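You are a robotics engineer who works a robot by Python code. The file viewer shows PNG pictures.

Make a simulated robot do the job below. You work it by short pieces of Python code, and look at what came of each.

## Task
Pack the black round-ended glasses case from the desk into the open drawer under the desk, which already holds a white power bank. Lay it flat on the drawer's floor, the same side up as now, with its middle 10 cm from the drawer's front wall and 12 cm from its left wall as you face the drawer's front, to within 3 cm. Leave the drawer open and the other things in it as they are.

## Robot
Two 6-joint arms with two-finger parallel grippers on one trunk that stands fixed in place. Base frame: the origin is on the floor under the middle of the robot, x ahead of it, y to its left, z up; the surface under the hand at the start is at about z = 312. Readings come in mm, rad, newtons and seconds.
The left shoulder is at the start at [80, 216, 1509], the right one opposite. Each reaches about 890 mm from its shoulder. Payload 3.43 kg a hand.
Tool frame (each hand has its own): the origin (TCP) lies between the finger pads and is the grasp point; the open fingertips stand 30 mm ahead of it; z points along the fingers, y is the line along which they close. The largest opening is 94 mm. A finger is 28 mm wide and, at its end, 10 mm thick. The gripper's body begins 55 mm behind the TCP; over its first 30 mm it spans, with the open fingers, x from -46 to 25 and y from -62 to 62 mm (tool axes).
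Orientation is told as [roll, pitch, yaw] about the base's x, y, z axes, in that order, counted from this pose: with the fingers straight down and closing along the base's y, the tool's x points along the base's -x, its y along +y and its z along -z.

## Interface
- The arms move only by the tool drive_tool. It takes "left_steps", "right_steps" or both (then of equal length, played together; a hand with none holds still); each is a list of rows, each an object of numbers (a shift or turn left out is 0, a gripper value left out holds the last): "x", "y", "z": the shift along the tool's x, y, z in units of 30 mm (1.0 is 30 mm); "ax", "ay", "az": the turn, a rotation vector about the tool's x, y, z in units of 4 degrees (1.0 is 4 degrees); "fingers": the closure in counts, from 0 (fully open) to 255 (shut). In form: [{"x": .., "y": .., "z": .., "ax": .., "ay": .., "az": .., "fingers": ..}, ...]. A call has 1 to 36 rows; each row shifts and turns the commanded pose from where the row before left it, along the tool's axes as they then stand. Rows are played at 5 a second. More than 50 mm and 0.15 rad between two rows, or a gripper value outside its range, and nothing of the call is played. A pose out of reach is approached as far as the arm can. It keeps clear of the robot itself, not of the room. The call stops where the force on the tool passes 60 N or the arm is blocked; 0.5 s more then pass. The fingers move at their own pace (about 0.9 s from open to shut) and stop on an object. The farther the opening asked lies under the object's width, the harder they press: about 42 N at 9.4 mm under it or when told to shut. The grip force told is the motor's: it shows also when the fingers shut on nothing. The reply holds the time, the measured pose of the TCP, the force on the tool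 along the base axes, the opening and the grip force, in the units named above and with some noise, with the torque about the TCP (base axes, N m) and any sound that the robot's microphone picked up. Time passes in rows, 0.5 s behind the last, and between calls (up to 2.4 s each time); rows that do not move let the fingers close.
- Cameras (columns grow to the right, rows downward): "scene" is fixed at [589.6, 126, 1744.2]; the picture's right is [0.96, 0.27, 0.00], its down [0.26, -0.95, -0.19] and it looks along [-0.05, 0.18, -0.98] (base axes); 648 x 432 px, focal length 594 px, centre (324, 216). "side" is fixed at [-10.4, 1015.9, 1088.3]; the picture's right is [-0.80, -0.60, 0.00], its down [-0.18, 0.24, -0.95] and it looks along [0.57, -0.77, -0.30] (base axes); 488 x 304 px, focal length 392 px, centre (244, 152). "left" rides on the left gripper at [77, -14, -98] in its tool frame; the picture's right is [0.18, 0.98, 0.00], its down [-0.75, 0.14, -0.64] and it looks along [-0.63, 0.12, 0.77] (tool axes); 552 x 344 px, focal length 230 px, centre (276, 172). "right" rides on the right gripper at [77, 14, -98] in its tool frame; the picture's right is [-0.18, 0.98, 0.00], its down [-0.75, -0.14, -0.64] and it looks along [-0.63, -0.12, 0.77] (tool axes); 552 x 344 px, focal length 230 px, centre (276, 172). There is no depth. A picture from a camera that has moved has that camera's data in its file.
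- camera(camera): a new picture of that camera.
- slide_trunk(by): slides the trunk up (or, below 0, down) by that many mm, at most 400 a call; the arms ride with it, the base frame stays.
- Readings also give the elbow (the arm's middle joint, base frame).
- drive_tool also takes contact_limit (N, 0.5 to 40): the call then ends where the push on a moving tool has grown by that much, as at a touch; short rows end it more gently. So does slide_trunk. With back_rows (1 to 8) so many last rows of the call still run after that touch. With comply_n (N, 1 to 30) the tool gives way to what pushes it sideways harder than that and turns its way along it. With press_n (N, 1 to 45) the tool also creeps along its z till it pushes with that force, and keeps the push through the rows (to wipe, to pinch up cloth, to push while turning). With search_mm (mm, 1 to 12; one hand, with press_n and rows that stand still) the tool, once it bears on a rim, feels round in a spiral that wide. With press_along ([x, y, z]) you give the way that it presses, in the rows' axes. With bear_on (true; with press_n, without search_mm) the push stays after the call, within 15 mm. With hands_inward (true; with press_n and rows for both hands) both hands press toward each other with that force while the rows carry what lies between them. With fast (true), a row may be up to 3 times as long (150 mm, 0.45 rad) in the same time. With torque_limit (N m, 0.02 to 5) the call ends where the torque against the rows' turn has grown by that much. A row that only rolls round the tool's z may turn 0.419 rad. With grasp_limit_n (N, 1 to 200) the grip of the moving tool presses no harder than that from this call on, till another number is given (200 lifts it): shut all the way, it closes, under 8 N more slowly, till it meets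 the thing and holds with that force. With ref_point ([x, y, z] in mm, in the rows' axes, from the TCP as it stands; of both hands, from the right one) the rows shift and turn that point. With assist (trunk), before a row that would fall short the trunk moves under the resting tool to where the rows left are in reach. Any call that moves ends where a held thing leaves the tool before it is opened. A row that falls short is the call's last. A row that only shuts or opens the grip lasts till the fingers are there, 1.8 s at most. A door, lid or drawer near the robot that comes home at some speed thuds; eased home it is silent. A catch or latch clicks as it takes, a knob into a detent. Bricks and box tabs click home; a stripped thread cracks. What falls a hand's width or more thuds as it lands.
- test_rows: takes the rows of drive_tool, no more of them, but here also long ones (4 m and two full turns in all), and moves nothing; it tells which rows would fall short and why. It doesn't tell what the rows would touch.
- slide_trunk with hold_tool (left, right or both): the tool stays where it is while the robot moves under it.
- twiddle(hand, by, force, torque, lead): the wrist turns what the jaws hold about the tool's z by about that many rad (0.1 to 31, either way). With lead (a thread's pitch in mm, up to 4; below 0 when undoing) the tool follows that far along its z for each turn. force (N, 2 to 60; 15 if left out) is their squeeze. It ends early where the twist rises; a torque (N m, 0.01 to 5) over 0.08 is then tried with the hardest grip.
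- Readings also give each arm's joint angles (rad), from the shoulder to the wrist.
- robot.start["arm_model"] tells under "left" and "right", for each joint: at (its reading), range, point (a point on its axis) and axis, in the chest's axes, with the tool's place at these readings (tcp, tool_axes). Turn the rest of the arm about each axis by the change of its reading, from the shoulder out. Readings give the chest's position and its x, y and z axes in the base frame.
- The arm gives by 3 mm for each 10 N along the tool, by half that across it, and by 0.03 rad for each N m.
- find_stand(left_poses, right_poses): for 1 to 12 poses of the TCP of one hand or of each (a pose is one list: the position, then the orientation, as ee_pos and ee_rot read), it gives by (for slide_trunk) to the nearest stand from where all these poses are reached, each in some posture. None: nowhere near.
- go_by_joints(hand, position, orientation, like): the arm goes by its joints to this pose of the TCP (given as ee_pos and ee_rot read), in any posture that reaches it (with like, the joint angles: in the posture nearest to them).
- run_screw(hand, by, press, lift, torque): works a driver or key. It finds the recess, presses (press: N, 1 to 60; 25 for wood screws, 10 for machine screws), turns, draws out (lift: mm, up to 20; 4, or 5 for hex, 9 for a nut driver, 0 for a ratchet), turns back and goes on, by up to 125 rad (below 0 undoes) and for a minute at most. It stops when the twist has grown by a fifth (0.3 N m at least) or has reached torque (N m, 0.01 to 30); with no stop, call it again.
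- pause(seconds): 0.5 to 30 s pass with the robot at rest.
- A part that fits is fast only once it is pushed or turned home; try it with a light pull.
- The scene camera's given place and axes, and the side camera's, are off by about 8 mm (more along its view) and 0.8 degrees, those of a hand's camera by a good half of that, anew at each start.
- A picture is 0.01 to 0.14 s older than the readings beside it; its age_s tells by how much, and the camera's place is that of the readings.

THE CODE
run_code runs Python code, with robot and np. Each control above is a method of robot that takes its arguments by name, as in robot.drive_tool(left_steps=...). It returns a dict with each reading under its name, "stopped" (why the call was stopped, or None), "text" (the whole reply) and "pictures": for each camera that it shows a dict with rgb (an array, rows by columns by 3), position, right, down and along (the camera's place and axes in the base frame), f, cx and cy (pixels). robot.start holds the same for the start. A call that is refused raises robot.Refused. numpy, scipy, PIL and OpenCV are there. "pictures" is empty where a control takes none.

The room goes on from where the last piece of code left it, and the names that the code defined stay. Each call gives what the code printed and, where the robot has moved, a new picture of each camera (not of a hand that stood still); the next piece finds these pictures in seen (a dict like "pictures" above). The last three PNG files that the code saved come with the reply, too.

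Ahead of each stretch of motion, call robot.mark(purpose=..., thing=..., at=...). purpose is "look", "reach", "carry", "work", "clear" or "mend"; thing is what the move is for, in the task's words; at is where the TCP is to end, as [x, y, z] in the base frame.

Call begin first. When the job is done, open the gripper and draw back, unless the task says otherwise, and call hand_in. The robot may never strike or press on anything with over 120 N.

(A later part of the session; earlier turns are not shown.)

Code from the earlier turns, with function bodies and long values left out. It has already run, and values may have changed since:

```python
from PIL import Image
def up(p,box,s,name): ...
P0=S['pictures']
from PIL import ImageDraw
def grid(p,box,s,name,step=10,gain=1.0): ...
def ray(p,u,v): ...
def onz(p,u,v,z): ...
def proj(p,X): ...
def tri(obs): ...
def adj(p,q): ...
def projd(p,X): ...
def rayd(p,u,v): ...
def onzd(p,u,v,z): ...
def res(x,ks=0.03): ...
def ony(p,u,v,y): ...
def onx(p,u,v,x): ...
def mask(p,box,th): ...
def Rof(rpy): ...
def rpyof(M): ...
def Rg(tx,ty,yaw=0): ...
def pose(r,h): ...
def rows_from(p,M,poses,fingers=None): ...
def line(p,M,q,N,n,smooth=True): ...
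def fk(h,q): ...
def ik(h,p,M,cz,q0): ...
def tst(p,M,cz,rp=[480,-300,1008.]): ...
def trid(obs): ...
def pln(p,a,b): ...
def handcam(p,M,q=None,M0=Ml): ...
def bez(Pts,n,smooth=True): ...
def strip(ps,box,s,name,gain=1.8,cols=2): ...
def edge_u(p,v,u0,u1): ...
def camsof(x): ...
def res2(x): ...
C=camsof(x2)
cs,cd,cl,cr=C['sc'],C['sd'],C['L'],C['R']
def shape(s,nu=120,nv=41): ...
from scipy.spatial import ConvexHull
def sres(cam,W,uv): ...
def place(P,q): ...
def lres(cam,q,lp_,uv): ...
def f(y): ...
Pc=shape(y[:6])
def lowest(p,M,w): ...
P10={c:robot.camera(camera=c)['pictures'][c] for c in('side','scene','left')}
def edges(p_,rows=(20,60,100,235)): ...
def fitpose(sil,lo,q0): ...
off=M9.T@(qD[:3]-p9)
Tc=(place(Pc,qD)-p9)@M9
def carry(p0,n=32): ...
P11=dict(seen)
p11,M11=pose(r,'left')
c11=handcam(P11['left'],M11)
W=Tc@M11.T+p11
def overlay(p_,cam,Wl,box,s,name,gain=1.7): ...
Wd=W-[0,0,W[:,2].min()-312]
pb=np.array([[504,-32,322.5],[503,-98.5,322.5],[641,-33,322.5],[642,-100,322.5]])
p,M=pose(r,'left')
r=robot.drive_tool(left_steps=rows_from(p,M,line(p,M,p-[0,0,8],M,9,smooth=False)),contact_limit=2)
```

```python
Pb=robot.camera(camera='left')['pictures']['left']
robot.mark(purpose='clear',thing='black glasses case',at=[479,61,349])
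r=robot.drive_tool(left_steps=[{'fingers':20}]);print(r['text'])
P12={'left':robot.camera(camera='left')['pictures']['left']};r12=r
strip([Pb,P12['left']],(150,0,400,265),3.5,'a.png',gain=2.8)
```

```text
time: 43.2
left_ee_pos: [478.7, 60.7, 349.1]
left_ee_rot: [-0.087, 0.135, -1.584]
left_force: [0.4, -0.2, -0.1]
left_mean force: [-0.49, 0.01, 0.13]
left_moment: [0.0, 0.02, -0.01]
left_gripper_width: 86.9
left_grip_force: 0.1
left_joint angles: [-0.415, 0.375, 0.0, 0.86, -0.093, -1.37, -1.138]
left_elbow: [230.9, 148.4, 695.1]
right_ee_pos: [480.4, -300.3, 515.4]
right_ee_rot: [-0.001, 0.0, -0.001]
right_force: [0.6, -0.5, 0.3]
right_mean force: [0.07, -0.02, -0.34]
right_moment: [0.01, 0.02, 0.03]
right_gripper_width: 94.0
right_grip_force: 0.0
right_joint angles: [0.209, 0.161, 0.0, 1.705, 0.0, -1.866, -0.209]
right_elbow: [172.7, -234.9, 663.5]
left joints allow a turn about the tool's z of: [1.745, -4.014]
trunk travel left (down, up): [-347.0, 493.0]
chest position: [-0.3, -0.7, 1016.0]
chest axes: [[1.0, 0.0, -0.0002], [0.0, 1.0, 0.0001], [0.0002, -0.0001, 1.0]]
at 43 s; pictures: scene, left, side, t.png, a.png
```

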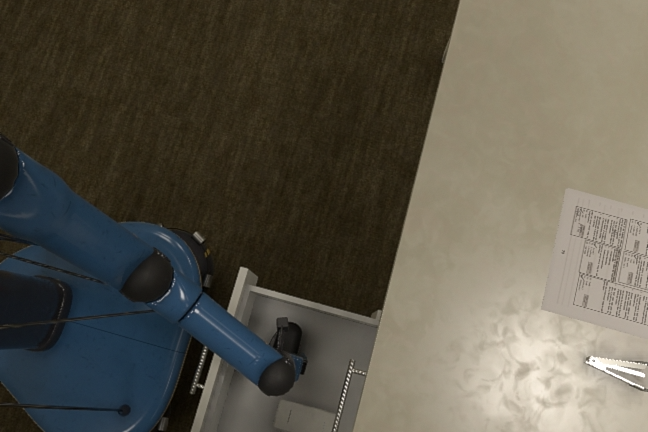

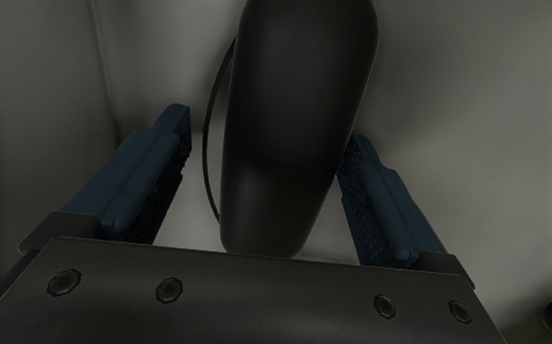

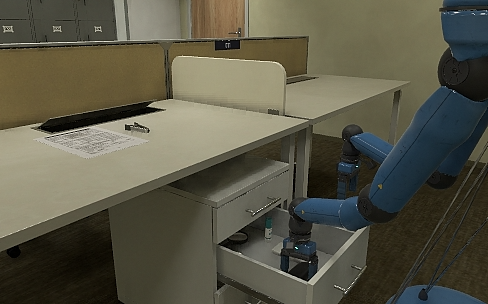

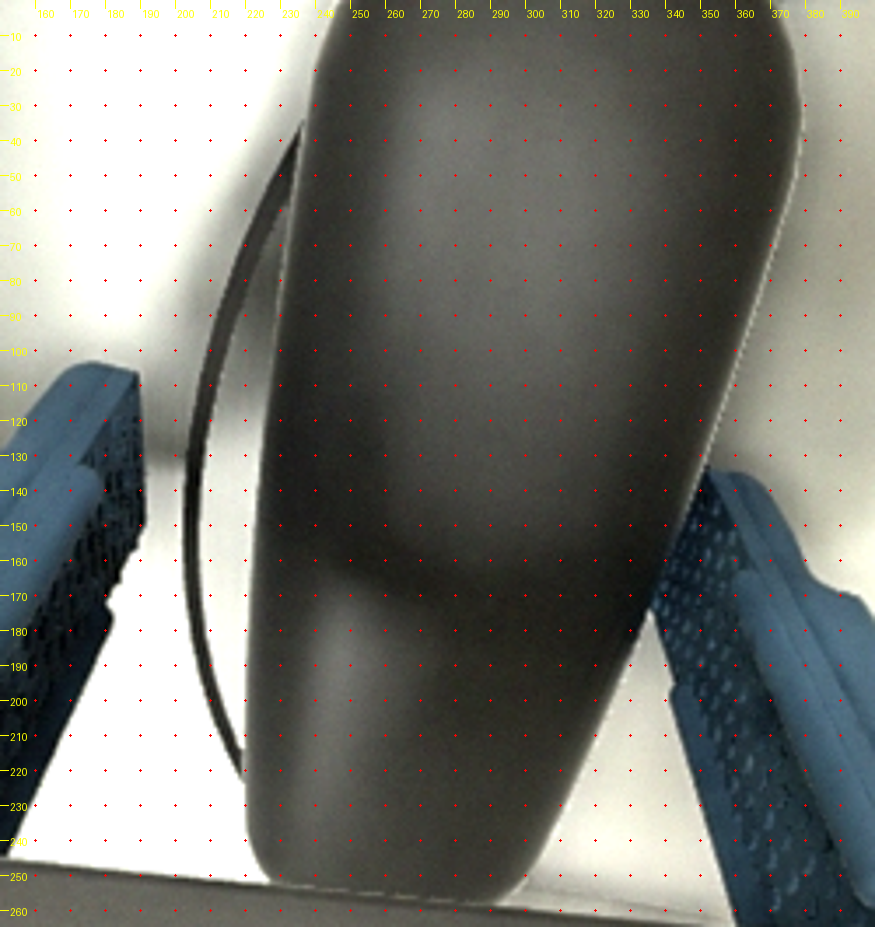

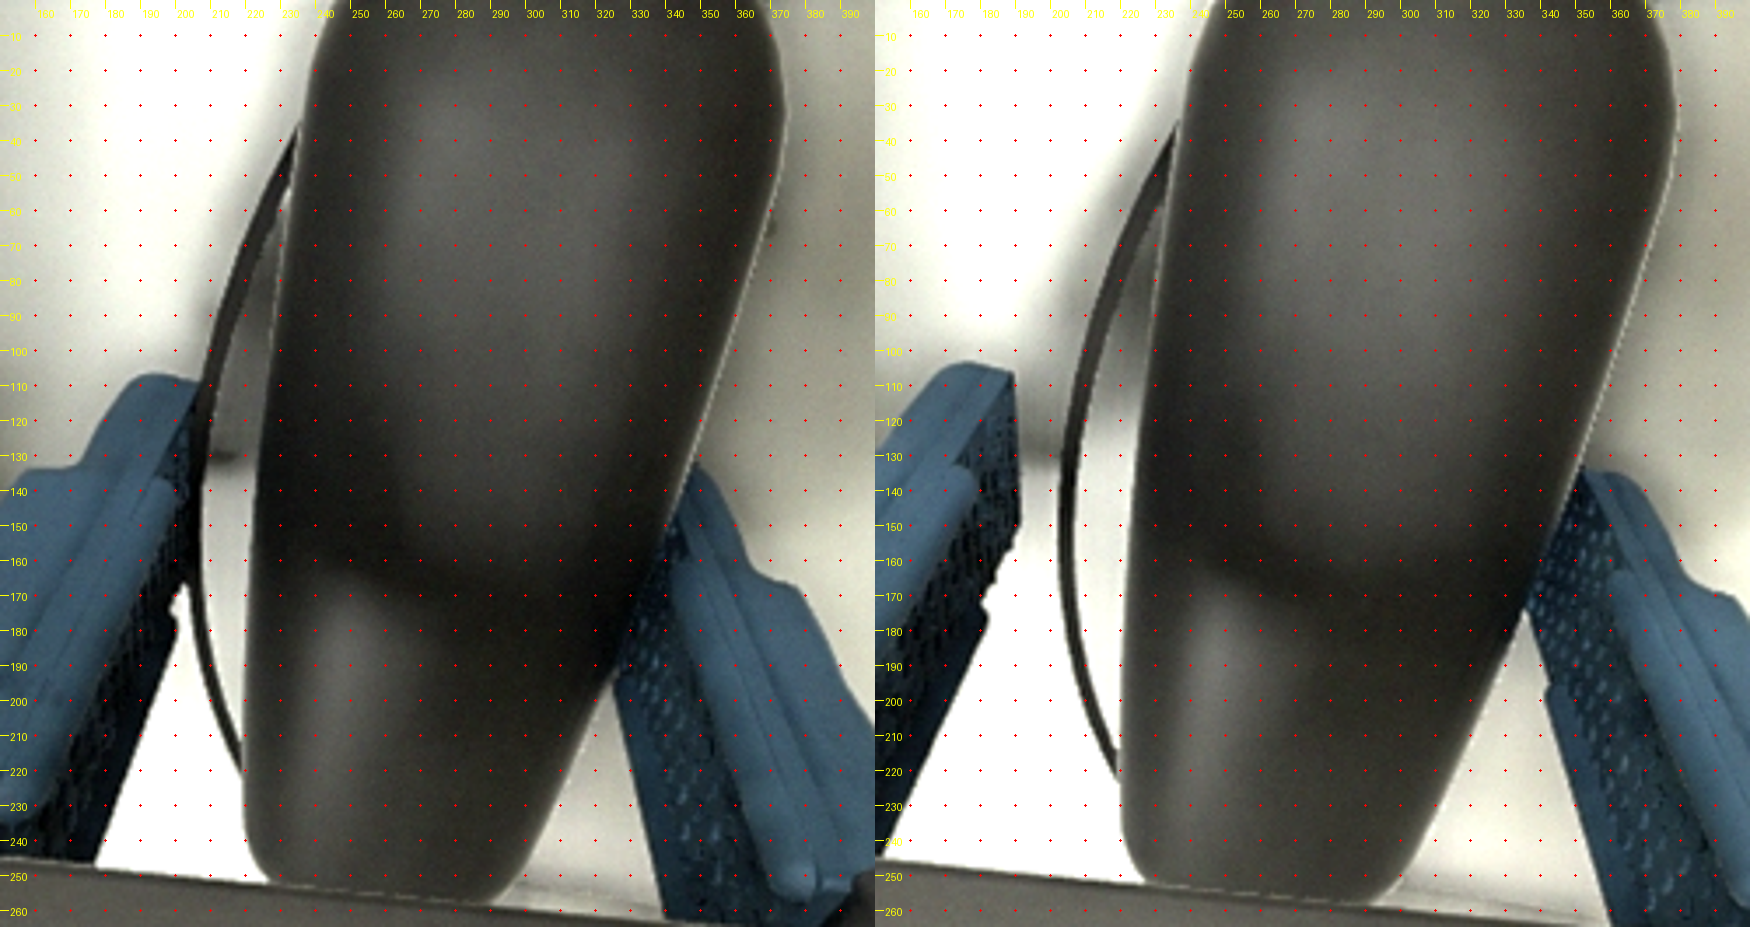

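```python
robot.mark(purpose='clear',thing='black glasses case',at=[479,61,570])
r=robot.slide_trunk(by=220);print(r['text'])
```

```text
time: 46.4
left_ee_pos: [477.3, 60.7, 569.5]
left_ee_rot: [-0.087, 0.14, -1.586]
left_force: [0.3, -0.6, 1.0]
left_moment: [0.0, 0.02, 0.01]
left_gripper_width: 86.9
left_grip_force: 0.0
left_joint angles: [-0.415, 0.375, 0.0, 0.857, -0.094, -1.367, -1.138]
left_elbow: [232.4, 149.8, 914.0]
right_ee_pos: [480.7, -301.1, 734.4]
right_ee_rot: [-0.001, 0.001, -0.001]
right_force: [0.5, -0.6, -0.3]
right_moment: [0.01, 0.01, 0.02]
right_gripper_width: 94.0
right_grip_force: 0.1
right_joint angles: [0.208, 0.159, 0.0, 1.702, 0.0, -1.862, -0.209]
right_elbow: [172.3, -237.0, 884.3]
trunk travel left (down, up): [-567.0, 273.0]
chest position: [0.2, -0.5, 1236.8]
chest axes: [[1.0, 0.0, -0.0003], [0.0, 1.0, 0.0001], [0.0003, -0.0001, 1.0]]
at 46 s; pictures: scene, right, left, side
```

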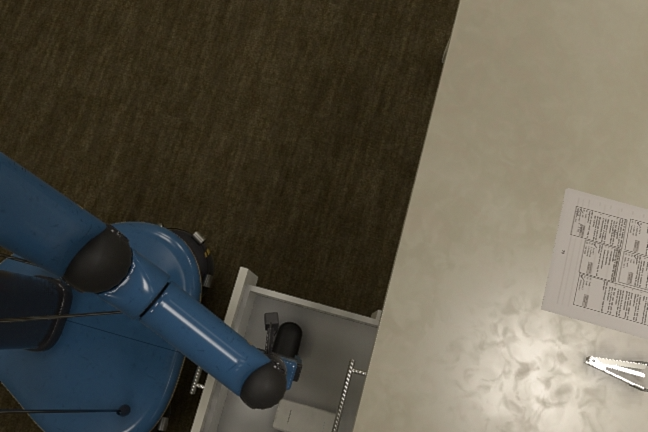

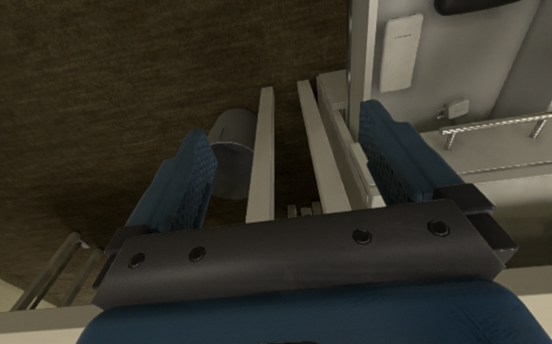

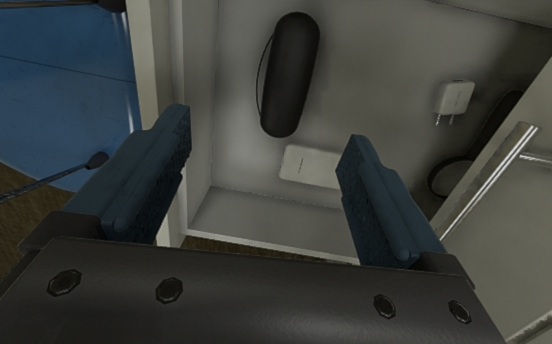

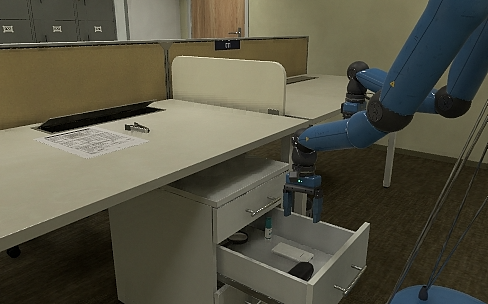

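```python
P13=dict(seen);p13,M13=pose(r,'left');C['L13']=handcam(P13['left'],M13);C['L12']=handcam(P12['left'],pose(r12,'left')[1])
silE={'L12':[(247,0),(239.5,20),(232.5,60),(226.3,110),(221.5,170),(220,220),(221,240),(227,251.5),(293,257.5),(302,246),(334,177),(351.5,134),(362,100),(373.5,60),(379,33),(376,14),(370,0)],
'L13':[(297,12),(320,30),(276,30),(261,120),(278,137.5),(297,126)]}
loopE={'L12':[(231,46),(217.5,75),(208.5,107),(204.3,150),(207,188),(215.5,213)],'L13':[(264,54),(257.5,85),(258.5,108)]}
qE,*e_=fitpose(silE,loopE,[484,60,331,6,0,0]);print(qE.round(1),e_)
fw=[onzd(C['L13'],*q,310) for q in[(218,10),(211,186)]];lw=[onzd(C['L13'],*q,310) for q in[(445,3),(520,22)]]
print(np.round(fw,1),np.round(lw,1))
print('from front',qE[0]-381,'from left',179.5-qE[1])
overlay(P13['left'],C['L13'],[place(Pc,qE),pb],(130,0,552,260),4,'a.png',1.8)
strip([P0['side'],P13['side']],(205,190,380,304),5,'b.png',gain=1.4)
```

```text
[484.6  60.  330.5   7.8  -0.3  -0.1] [np.float64(21.65309018982273), 32]
[[ 382.6  124.2  310. ]
 [ 384.1 -153.2  310. ]] [[652.5 180.9 310. ]
 [750.  179.6 310. ]]
from front 103.63582132734757 from left 119.52302077319197
at 46 s; pictures: a.png, t.png, b.png
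```

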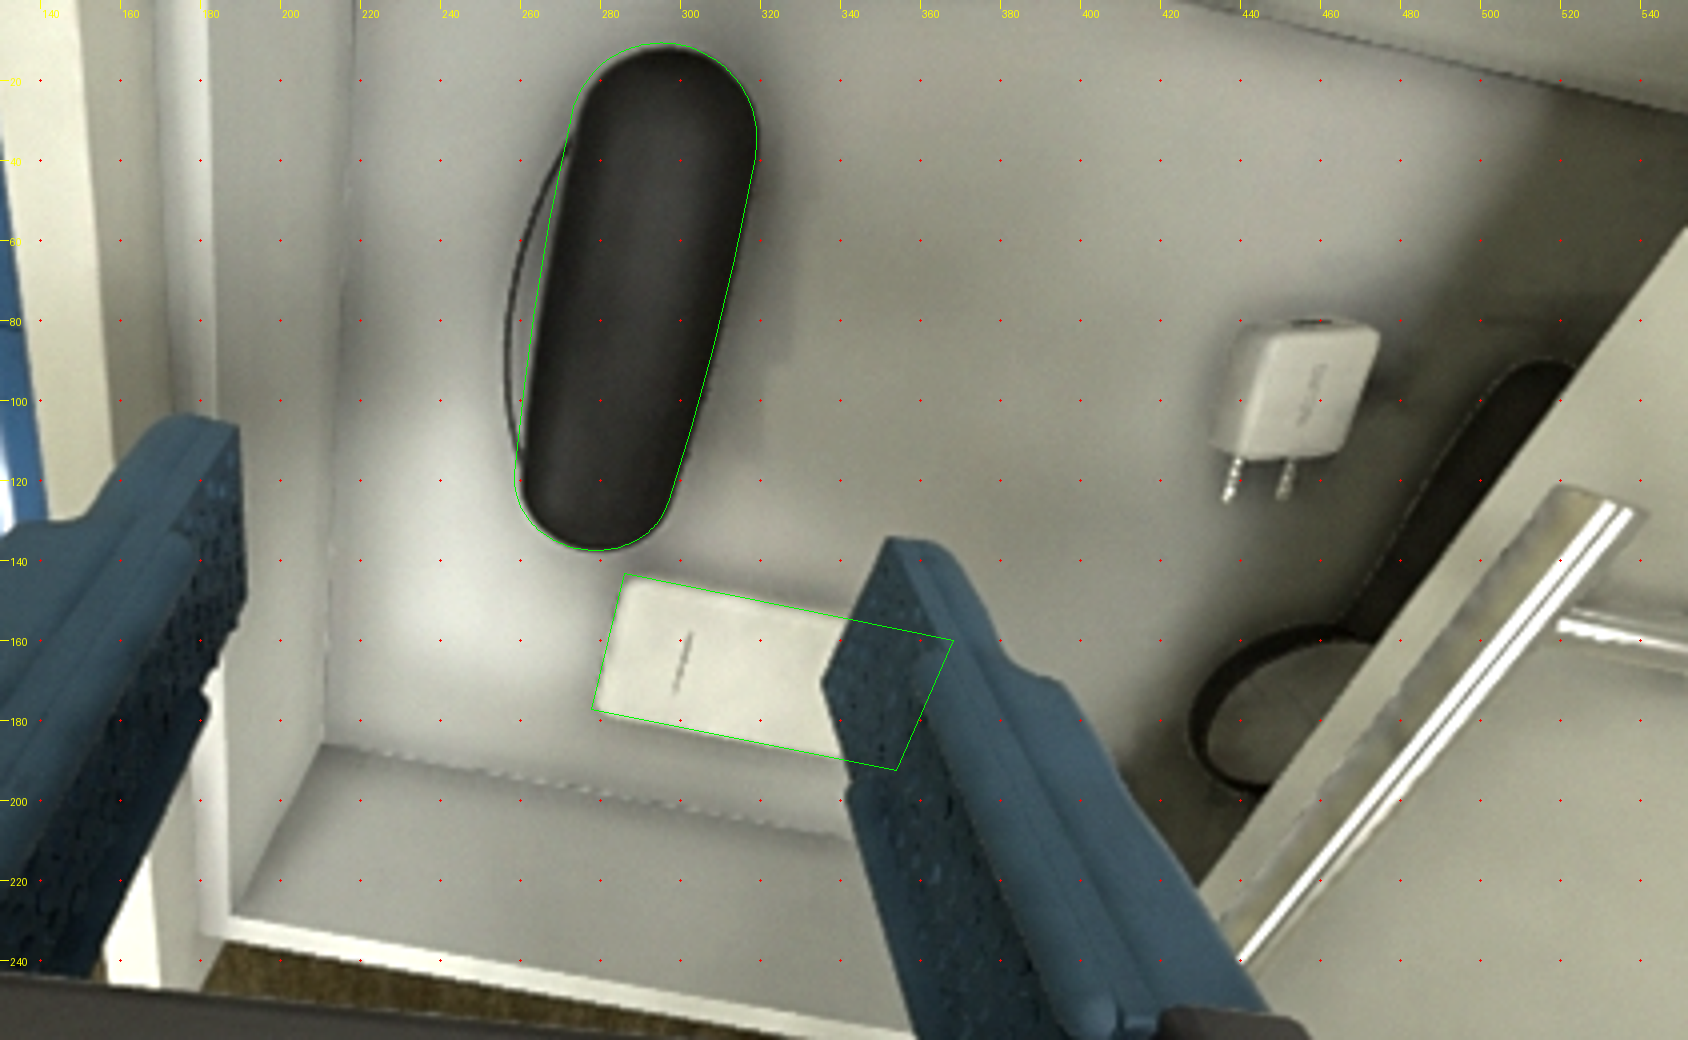

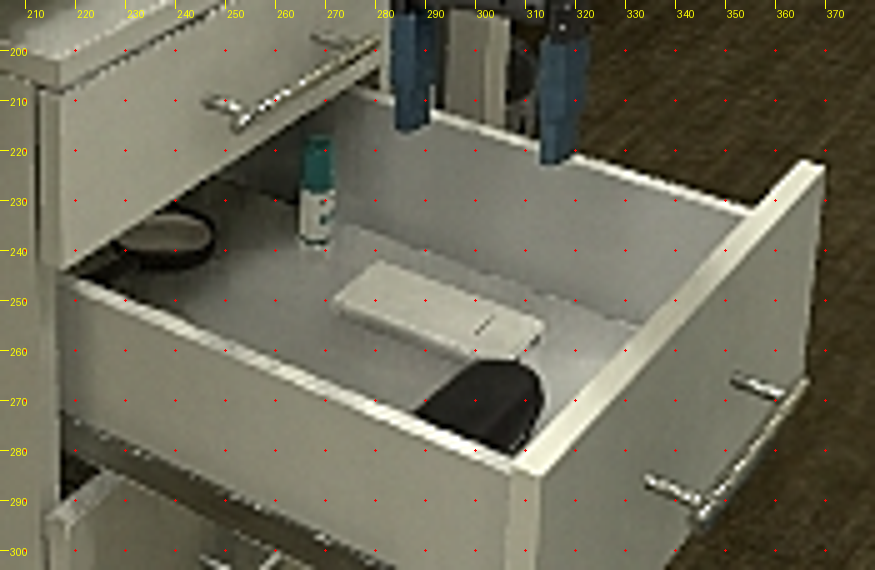

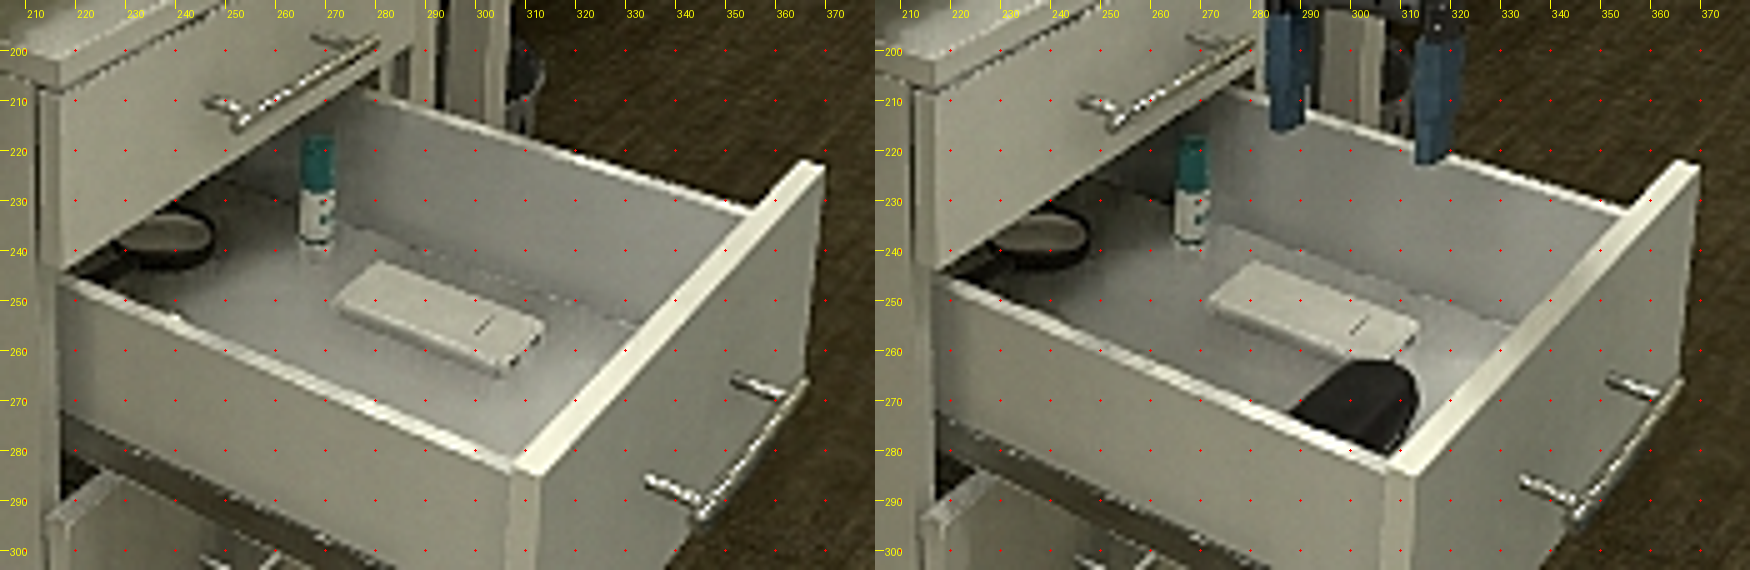

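Request:
hand_in()

```text
Handed in.
```

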